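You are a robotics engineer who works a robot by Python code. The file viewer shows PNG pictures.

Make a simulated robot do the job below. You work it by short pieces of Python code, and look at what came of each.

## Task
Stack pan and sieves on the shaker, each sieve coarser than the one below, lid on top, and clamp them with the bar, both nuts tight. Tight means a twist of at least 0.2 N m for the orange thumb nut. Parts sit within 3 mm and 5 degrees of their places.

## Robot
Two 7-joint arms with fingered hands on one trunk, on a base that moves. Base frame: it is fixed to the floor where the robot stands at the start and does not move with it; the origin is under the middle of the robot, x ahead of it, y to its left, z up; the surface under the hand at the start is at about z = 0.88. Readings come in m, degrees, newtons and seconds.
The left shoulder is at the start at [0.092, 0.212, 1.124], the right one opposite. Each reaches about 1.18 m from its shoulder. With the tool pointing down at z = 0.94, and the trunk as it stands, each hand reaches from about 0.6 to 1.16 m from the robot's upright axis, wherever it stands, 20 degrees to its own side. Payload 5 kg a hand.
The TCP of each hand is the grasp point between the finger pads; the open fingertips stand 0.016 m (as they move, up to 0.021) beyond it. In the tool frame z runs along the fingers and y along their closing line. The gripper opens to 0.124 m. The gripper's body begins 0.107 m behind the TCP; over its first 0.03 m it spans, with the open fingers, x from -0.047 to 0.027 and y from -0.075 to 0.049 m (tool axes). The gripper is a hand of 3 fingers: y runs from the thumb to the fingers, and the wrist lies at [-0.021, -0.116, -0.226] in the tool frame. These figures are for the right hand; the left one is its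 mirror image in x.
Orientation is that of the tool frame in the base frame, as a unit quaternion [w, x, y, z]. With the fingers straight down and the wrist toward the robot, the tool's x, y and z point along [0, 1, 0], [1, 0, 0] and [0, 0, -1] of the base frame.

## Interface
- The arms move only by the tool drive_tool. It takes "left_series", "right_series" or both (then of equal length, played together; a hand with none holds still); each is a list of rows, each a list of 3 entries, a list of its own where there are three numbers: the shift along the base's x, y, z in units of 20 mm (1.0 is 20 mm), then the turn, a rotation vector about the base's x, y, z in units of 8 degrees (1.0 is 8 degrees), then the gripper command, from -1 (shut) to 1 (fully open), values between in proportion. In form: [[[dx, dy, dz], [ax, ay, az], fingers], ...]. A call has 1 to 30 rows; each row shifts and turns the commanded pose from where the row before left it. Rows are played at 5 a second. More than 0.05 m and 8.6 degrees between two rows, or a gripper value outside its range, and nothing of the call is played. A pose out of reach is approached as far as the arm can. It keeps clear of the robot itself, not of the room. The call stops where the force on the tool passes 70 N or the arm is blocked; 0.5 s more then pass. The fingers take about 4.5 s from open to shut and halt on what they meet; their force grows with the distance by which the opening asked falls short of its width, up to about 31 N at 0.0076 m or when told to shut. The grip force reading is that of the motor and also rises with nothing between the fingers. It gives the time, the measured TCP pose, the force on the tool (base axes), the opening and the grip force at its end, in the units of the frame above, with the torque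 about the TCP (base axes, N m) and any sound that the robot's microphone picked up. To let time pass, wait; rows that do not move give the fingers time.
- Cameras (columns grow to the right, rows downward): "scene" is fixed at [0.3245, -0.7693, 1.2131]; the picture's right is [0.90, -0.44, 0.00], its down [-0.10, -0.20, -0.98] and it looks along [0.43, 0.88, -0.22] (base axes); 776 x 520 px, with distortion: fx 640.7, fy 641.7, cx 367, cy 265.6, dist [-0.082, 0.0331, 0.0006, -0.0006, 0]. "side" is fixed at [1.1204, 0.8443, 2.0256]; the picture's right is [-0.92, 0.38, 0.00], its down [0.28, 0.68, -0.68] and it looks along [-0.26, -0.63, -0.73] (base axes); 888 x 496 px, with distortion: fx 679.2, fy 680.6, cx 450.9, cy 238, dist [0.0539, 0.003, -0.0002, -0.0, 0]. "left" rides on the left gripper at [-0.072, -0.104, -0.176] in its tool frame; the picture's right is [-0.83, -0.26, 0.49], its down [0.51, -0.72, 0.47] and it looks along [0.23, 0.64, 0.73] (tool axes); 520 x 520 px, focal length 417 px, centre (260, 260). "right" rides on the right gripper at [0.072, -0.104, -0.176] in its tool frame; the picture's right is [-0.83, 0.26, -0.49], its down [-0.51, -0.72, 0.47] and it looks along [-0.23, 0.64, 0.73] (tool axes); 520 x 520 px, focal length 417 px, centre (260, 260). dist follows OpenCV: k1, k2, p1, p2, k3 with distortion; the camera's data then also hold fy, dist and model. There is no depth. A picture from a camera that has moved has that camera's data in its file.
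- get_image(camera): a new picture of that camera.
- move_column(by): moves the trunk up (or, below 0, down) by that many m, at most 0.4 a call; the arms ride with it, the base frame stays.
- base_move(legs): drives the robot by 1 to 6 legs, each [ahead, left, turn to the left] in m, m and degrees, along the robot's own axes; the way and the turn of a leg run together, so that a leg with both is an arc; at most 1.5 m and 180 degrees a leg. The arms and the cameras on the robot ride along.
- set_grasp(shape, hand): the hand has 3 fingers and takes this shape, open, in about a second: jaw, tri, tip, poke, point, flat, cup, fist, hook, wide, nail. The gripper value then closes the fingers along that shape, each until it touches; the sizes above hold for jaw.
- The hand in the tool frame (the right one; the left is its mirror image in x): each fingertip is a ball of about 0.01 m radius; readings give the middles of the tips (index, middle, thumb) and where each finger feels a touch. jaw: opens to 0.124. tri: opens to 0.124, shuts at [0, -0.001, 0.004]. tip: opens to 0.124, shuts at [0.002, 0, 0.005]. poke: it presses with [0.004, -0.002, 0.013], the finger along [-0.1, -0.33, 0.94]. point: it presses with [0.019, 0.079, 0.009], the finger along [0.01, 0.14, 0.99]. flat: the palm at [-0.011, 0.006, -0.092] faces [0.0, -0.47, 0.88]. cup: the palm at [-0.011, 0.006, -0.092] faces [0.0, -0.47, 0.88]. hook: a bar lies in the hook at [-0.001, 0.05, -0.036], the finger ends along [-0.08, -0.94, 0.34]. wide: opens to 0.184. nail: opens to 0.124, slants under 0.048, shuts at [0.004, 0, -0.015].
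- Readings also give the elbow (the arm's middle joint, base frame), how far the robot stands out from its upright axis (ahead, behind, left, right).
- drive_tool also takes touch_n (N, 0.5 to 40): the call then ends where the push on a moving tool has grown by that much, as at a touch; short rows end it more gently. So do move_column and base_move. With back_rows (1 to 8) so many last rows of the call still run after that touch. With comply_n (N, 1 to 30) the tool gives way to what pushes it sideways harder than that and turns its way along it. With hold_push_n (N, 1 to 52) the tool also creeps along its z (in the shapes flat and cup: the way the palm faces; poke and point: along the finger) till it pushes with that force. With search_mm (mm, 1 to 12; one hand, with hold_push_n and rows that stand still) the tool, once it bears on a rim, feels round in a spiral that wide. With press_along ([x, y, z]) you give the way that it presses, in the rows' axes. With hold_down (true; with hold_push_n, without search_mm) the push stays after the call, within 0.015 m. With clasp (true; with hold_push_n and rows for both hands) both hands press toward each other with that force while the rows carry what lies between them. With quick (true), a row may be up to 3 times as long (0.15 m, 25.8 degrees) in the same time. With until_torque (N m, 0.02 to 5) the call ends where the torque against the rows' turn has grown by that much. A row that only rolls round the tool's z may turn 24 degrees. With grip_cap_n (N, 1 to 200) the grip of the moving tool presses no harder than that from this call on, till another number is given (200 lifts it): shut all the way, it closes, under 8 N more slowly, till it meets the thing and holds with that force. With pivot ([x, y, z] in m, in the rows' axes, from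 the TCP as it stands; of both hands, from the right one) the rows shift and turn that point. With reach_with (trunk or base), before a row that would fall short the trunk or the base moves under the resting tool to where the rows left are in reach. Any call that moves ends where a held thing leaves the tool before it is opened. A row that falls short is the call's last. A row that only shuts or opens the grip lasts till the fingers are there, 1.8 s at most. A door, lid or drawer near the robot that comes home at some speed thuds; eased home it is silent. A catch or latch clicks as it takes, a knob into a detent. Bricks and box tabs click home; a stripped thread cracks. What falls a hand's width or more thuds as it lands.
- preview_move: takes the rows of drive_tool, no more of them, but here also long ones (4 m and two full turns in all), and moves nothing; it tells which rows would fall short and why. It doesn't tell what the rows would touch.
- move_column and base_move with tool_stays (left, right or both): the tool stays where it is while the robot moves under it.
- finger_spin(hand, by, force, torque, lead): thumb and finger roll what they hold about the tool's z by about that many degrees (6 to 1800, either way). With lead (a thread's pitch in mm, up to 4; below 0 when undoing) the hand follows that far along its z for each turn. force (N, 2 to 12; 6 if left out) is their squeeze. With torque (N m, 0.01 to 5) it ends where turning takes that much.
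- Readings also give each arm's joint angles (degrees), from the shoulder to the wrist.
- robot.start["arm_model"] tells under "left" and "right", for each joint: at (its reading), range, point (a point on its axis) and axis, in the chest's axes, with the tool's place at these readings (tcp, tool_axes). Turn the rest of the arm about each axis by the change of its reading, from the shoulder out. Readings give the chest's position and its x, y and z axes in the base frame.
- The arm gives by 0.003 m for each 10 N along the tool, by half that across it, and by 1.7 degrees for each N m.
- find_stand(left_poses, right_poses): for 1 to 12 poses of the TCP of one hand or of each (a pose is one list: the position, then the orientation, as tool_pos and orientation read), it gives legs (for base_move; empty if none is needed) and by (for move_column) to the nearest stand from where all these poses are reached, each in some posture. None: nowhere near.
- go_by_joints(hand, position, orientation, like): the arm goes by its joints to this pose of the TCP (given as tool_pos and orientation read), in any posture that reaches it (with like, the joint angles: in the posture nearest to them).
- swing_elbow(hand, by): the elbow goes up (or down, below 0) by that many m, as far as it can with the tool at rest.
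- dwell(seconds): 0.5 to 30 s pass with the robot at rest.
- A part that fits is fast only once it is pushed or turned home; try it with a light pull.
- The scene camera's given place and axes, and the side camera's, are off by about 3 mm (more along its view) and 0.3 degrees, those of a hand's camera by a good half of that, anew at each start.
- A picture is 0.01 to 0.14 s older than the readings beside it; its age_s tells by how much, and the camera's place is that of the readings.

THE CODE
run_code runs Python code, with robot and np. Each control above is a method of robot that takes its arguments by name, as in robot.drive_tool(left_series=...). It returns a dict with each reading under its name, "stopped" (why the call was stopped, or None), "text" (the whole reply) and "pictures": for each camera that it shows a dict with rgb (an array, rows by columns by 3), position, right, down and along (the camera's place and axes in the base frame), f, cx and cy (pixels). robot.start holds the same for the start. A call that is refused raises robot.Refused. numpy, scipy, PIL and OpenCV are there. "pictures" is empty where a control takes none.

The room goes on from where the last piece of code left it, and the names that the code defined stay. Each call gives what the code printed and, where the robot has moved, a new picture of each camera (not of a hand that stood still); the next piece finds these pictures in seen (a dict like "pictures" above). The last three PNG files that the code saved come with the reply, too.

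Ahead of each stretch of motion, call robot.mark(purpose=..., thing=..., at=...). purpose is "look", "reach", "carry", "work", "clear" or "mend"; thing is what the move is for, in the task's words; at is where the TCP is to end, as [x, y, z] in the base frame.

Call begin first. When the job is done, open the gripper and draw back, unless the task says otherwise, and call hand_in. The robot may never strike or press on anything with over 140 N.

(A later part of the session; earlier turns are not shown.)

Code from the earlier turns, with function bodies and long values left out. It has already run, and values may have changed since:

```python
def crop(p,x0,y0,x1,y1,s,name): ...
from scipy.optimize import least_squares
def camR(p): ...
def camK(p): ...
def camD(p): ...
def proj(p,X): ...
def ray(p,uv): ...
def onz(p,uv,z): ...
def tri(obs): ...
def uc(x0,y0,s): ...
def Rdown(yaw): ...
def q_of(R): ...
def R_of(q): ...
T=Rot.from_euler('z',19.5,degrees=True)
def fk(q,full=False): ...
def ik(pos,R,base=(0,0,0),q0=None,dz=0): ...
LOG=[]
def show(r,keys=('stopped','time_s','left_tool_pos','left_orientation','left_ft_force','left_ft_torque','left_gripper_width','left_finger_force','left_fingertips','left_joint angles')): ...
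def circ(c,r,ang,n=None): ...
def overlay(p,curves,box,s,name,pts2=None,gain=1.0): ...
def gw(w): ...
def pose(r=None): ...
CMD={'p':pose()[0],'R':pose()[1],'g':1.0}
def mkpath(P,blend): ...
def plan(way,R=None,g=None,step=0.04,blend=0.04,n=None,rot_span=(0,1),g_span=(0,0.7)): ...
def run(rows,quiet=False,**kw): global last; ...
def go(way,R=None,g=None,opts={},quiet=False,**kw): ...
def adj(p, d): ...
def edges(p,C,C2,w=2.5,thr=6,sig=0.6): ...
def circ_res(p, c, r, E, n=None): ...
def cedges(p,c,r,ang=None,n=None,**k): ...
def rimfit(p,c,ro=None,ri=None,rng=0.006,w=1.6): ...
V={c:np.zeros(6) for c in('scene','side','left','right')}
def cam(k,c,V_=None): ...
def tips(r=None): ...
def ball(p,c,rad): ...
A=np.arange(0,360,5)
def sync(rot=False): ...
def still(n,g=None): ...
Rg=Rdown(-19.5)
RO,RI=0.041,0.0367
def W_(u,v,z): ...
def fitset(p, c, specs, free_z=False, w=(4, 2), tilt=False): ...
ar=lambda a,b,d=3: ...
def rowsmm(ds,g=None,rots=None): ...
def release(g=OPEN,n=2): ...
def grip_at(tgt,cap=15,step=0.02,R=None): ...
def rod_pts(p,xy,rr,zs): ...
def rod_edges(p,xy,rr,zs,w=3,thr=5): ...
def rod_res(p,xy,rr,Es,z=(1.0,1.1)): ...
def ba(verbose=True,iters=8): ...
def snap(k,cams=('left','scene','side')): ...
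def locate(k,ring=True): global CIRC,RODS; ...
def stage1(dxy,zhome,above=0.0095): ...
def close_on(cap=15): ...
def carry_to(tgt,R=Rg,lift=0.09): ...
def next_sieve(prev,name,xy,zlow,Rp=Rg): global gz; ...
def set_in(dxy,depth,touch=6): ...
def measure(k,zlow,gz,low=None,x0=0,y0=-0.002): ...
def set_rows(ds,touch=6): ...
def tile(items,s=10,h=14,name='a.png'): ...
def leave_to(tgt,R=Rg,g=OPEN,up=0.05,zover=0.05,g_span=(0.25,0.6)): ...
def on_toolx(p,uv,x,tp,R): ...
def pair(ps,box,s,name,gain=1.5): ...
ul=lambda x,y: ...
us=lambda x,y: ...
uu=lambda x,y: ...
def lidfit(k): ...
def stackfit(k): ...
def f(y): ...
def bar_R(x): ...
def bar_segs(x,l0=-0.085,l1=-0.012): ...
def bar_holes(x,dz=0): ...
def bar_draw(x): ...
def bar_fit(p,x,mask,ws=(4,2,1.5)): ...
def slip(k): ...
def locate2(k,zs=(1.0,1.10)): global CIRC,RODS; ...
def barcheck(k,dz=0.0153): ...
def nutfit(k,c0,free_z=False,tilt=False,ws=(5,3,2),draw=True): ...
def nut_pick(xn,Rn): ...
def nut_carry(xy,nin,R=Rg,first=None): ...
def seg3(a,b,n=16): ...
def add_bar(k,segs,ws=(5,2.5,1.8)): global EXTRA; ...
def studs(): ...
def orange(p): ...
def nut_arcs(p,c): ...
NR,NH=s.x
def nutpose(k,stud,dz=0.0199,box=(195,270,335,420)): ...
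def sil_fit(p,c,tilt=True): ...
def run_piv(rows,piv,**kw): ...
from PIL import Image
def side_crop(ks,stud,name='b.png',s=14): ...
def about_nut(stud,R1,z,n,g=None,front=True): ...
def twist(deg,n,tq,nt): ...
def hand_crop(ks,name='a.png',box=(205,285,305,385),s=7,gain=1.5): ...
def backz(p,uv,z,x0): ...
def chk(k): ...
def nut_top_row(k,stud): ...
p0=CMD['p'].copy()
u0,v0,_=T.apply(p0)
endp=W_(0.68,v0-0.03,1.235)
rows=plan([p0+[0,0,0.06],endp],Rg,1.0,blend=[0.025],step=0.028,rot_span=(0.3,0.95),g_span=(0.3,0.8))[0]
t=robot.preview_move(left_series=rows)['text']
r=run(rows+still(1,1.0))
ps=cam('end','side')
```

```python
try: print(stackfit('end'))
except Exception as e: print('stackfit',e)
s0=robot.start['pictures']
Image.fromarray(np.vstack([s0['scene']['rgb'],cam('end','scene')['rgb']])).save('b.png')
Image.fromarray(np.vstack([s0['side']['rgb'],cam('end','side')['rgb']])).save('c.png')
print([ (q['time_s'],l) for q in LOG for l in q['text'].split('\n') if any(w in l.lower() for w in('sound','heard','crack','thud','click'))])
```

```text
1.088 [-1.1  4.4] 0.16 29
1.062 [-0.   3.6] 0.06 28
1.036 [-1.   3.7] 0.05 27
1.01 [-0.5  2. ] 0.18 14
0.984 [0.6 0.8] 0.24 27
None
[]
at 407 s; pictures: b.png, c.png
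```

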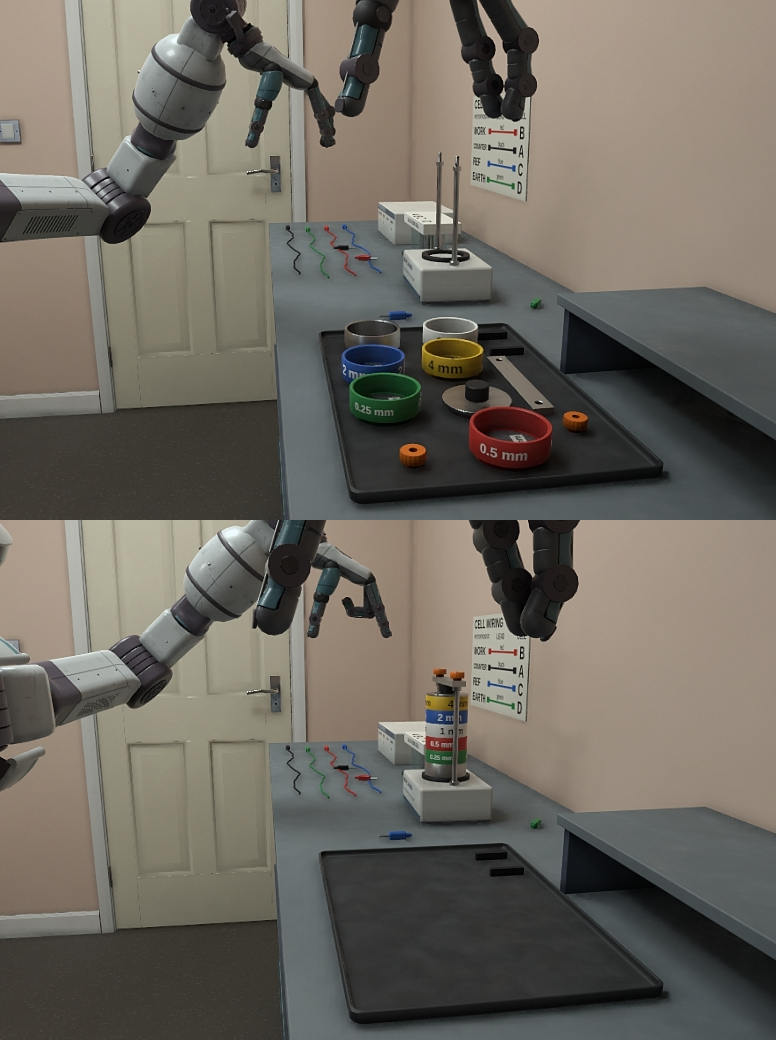

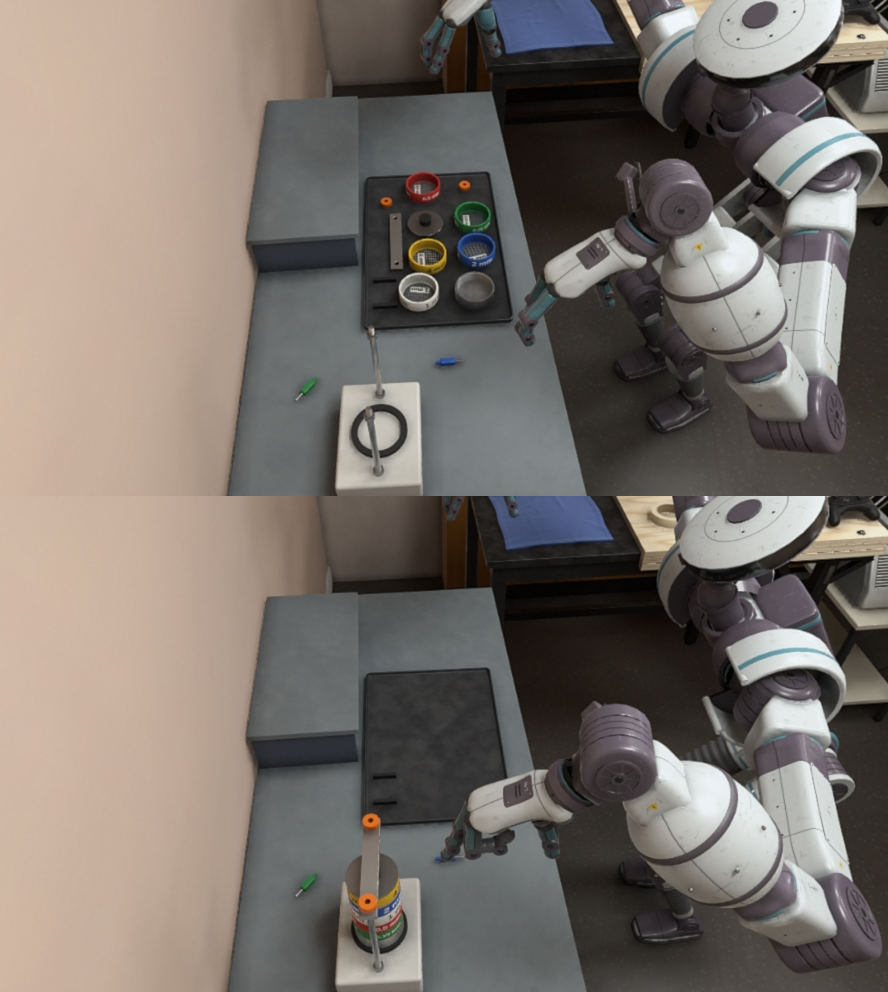

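```python
k='end'; V.pop(('n',k,'left'),None)
def facing(p,c,half): 
    a=np.degrees(np.arctan2(*(np.array(p['position'])[:2]-c[:2])[::-1])); return ar(a-half,a+half,4)
n=np.zeros(6); p0=cam(k,'left'); seat=V['seat']
def rodlines(p,name,z0,z1,nn=2):
    c=V[name][:2]; d=c-np.array(p['position'])[:2]; d/=np.linalg.norm(d); t=np.array([-d[1],d[0]])
    return [np.array([[*(c+s*t*V['rr'][0]),z] for z in np.linspace(z0,z1,nn)]) for s in(-1,1)]
for w in (5,3,2,1.5):
    p=adj(p0,n); obs=[]
    for c,rr,an in ((np.r_[seat,V['zb'][0]],V['rro'][0],facing(p,seat,75)),(np.r_[V['rodR'][:2],1.1605],.0041,ar(0,360,20))):
        E=cedges(p,c,rr,an,n=np.zeros(2),w=w,thr=4); obs.append(lambda q,c=c,rr=rr,E=E:circ_res(q,c,rr,E,np.zeros(2)))
    for nm,z1 in(('rodR',1.11),('rodL',1.10)):
        for i,C in enumerate(rodlines(p,nm,0.975,z1,25)):
            E=np.array([e[1] for e in edges(p,C,C+(C[1]-C[0])*.1,w=min(w,3),thr=4)]).reshape(-1,2)
            def f(q,C=C,E=E):
                u,v=proj(q,C[[0,-1]]); t=(v-u)/np.linalg.norm(v-u); return (E-u)@[t[1],-t[0]]
            if len(E)>3: obs.append(f)
    n=least_squares(lambda y:np.concatenate([o(adj(p0,y)) for o in obs]+[y[:3]/.0015,y[3:]/.006]),n,loss='soft_l1',f_scale=0.7,x_scale=.001).x
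print('cam corr',(n[:3]*1000).round(1),np.degrees(n[3:]).round(2))
pl=adj(p0,n); cams3=[pl,cam(k,'scene'),cam(k,'side')]; res=[]
for z in (1.088,1.062,1.036,1.010,0.984):
    c=np.r_[seat,z]
    for w in (3,2):
        Es=[cedges(p,c,RO,facing(p,seat,72),n=np.zeros(2),w=w,thr=4) for p in cams3]
        c=least_squares(lambda y:np.concatenate([circ_res(p,y,RO,E,np.zeros(2)) for p,E in zip(cams3,Es) if len(E)]),c,loss='cauchy',f_scale=.4,x_scale=.001).x
    print(z,'offset (u,v) mm',(T.apply(c-np.r_[seat,z])*1000).round(1),[len(E) for E in Es])
cur=[circ(np.r_[seat,z],RO,facing(pl,seat,88)) for z in(1.114,1.088,1.062,1.036,1.010,0.984)]+[circ(np.r_[seat,V['zb'][0]],V['rro'][0],facing(pl,seat,90))]+rodlines(pl,'rodR',.96,1.13,25)+rodlines(pl,'rodL',.96,1.13,25)+[circ(np.r_[V[s][:2],1.1605],NR,ar(0,360,12)) for s in('rodR','rodL')]
overlay(pl,cur,(205,105,425,325),5,'a.png',gain=1.4)
ps=cams3[2]; overlay(ps,[circ(np.r_[seat,z],RO,facing(ps,seat,88)) for z in(1.088,1.062,1.036,1.010,0.984)]+[circ(np.r_[seat,1.117],RO,A),circ(np.r_[seat,V['zb'][0]],V['rro'][0],facing(ps,seat,90))],(330,345,425,480),8,'b.png',gain=1.3)
```

```text
cam corr [0.8 0.1 0.3] [-0.19 -0.1  -0.09]
1.088 offset (u,v) mm [-0.9  1.2 -1.2] [35, 34, 27]
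1.062 offset (u,v) mm [-0.3  1.4 -0.9] [34, 34, 33]
1.036 offset (u,v) mm [-0.8  1.  -1.2] [34, 34, 32]
1.01 offset (u,v) mm [ 0.2 -1.9 -0.3] [32, 34, 31]
0.984 offset (u,v) mm [ 0.5  0.3 -0.4] [25, 35, 29]
at 407 s; pictures: a.png, b.png
```

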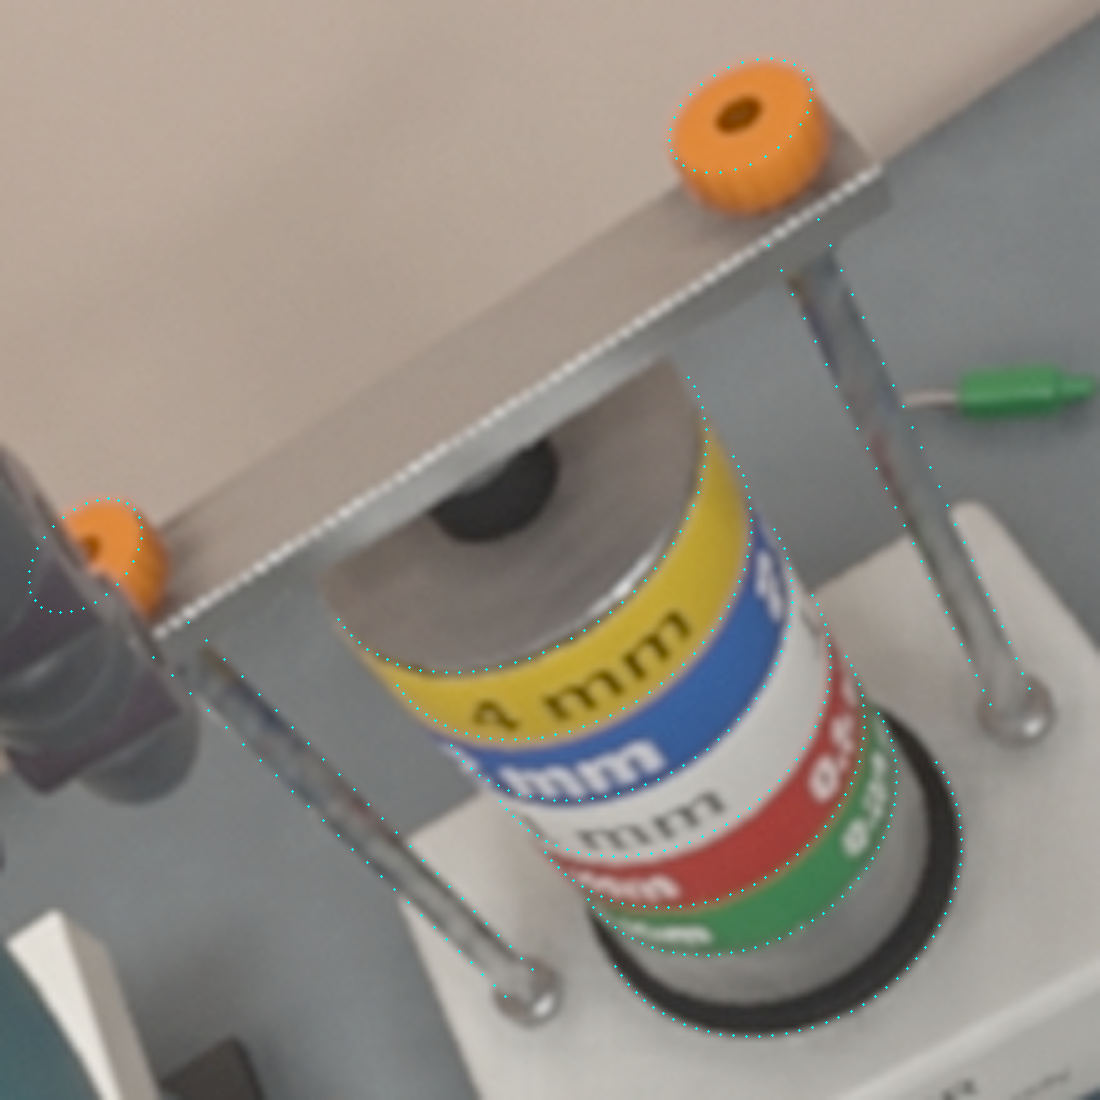

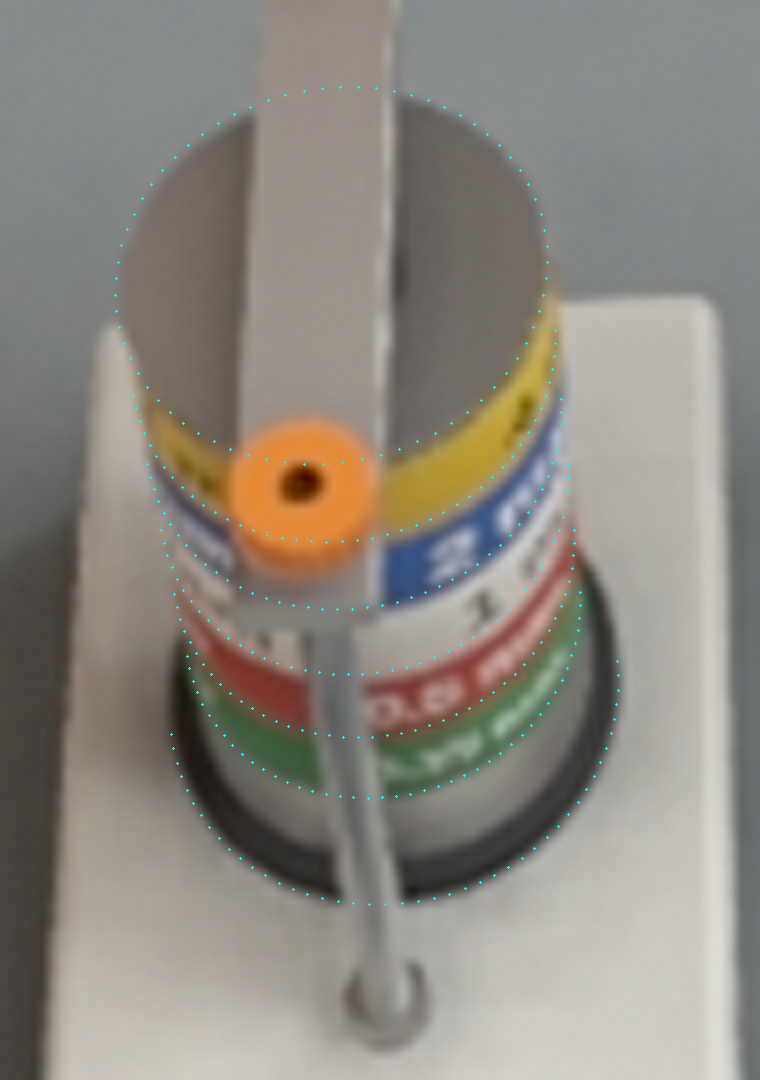

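Request:
hand_in()

```text
Handed in.
```

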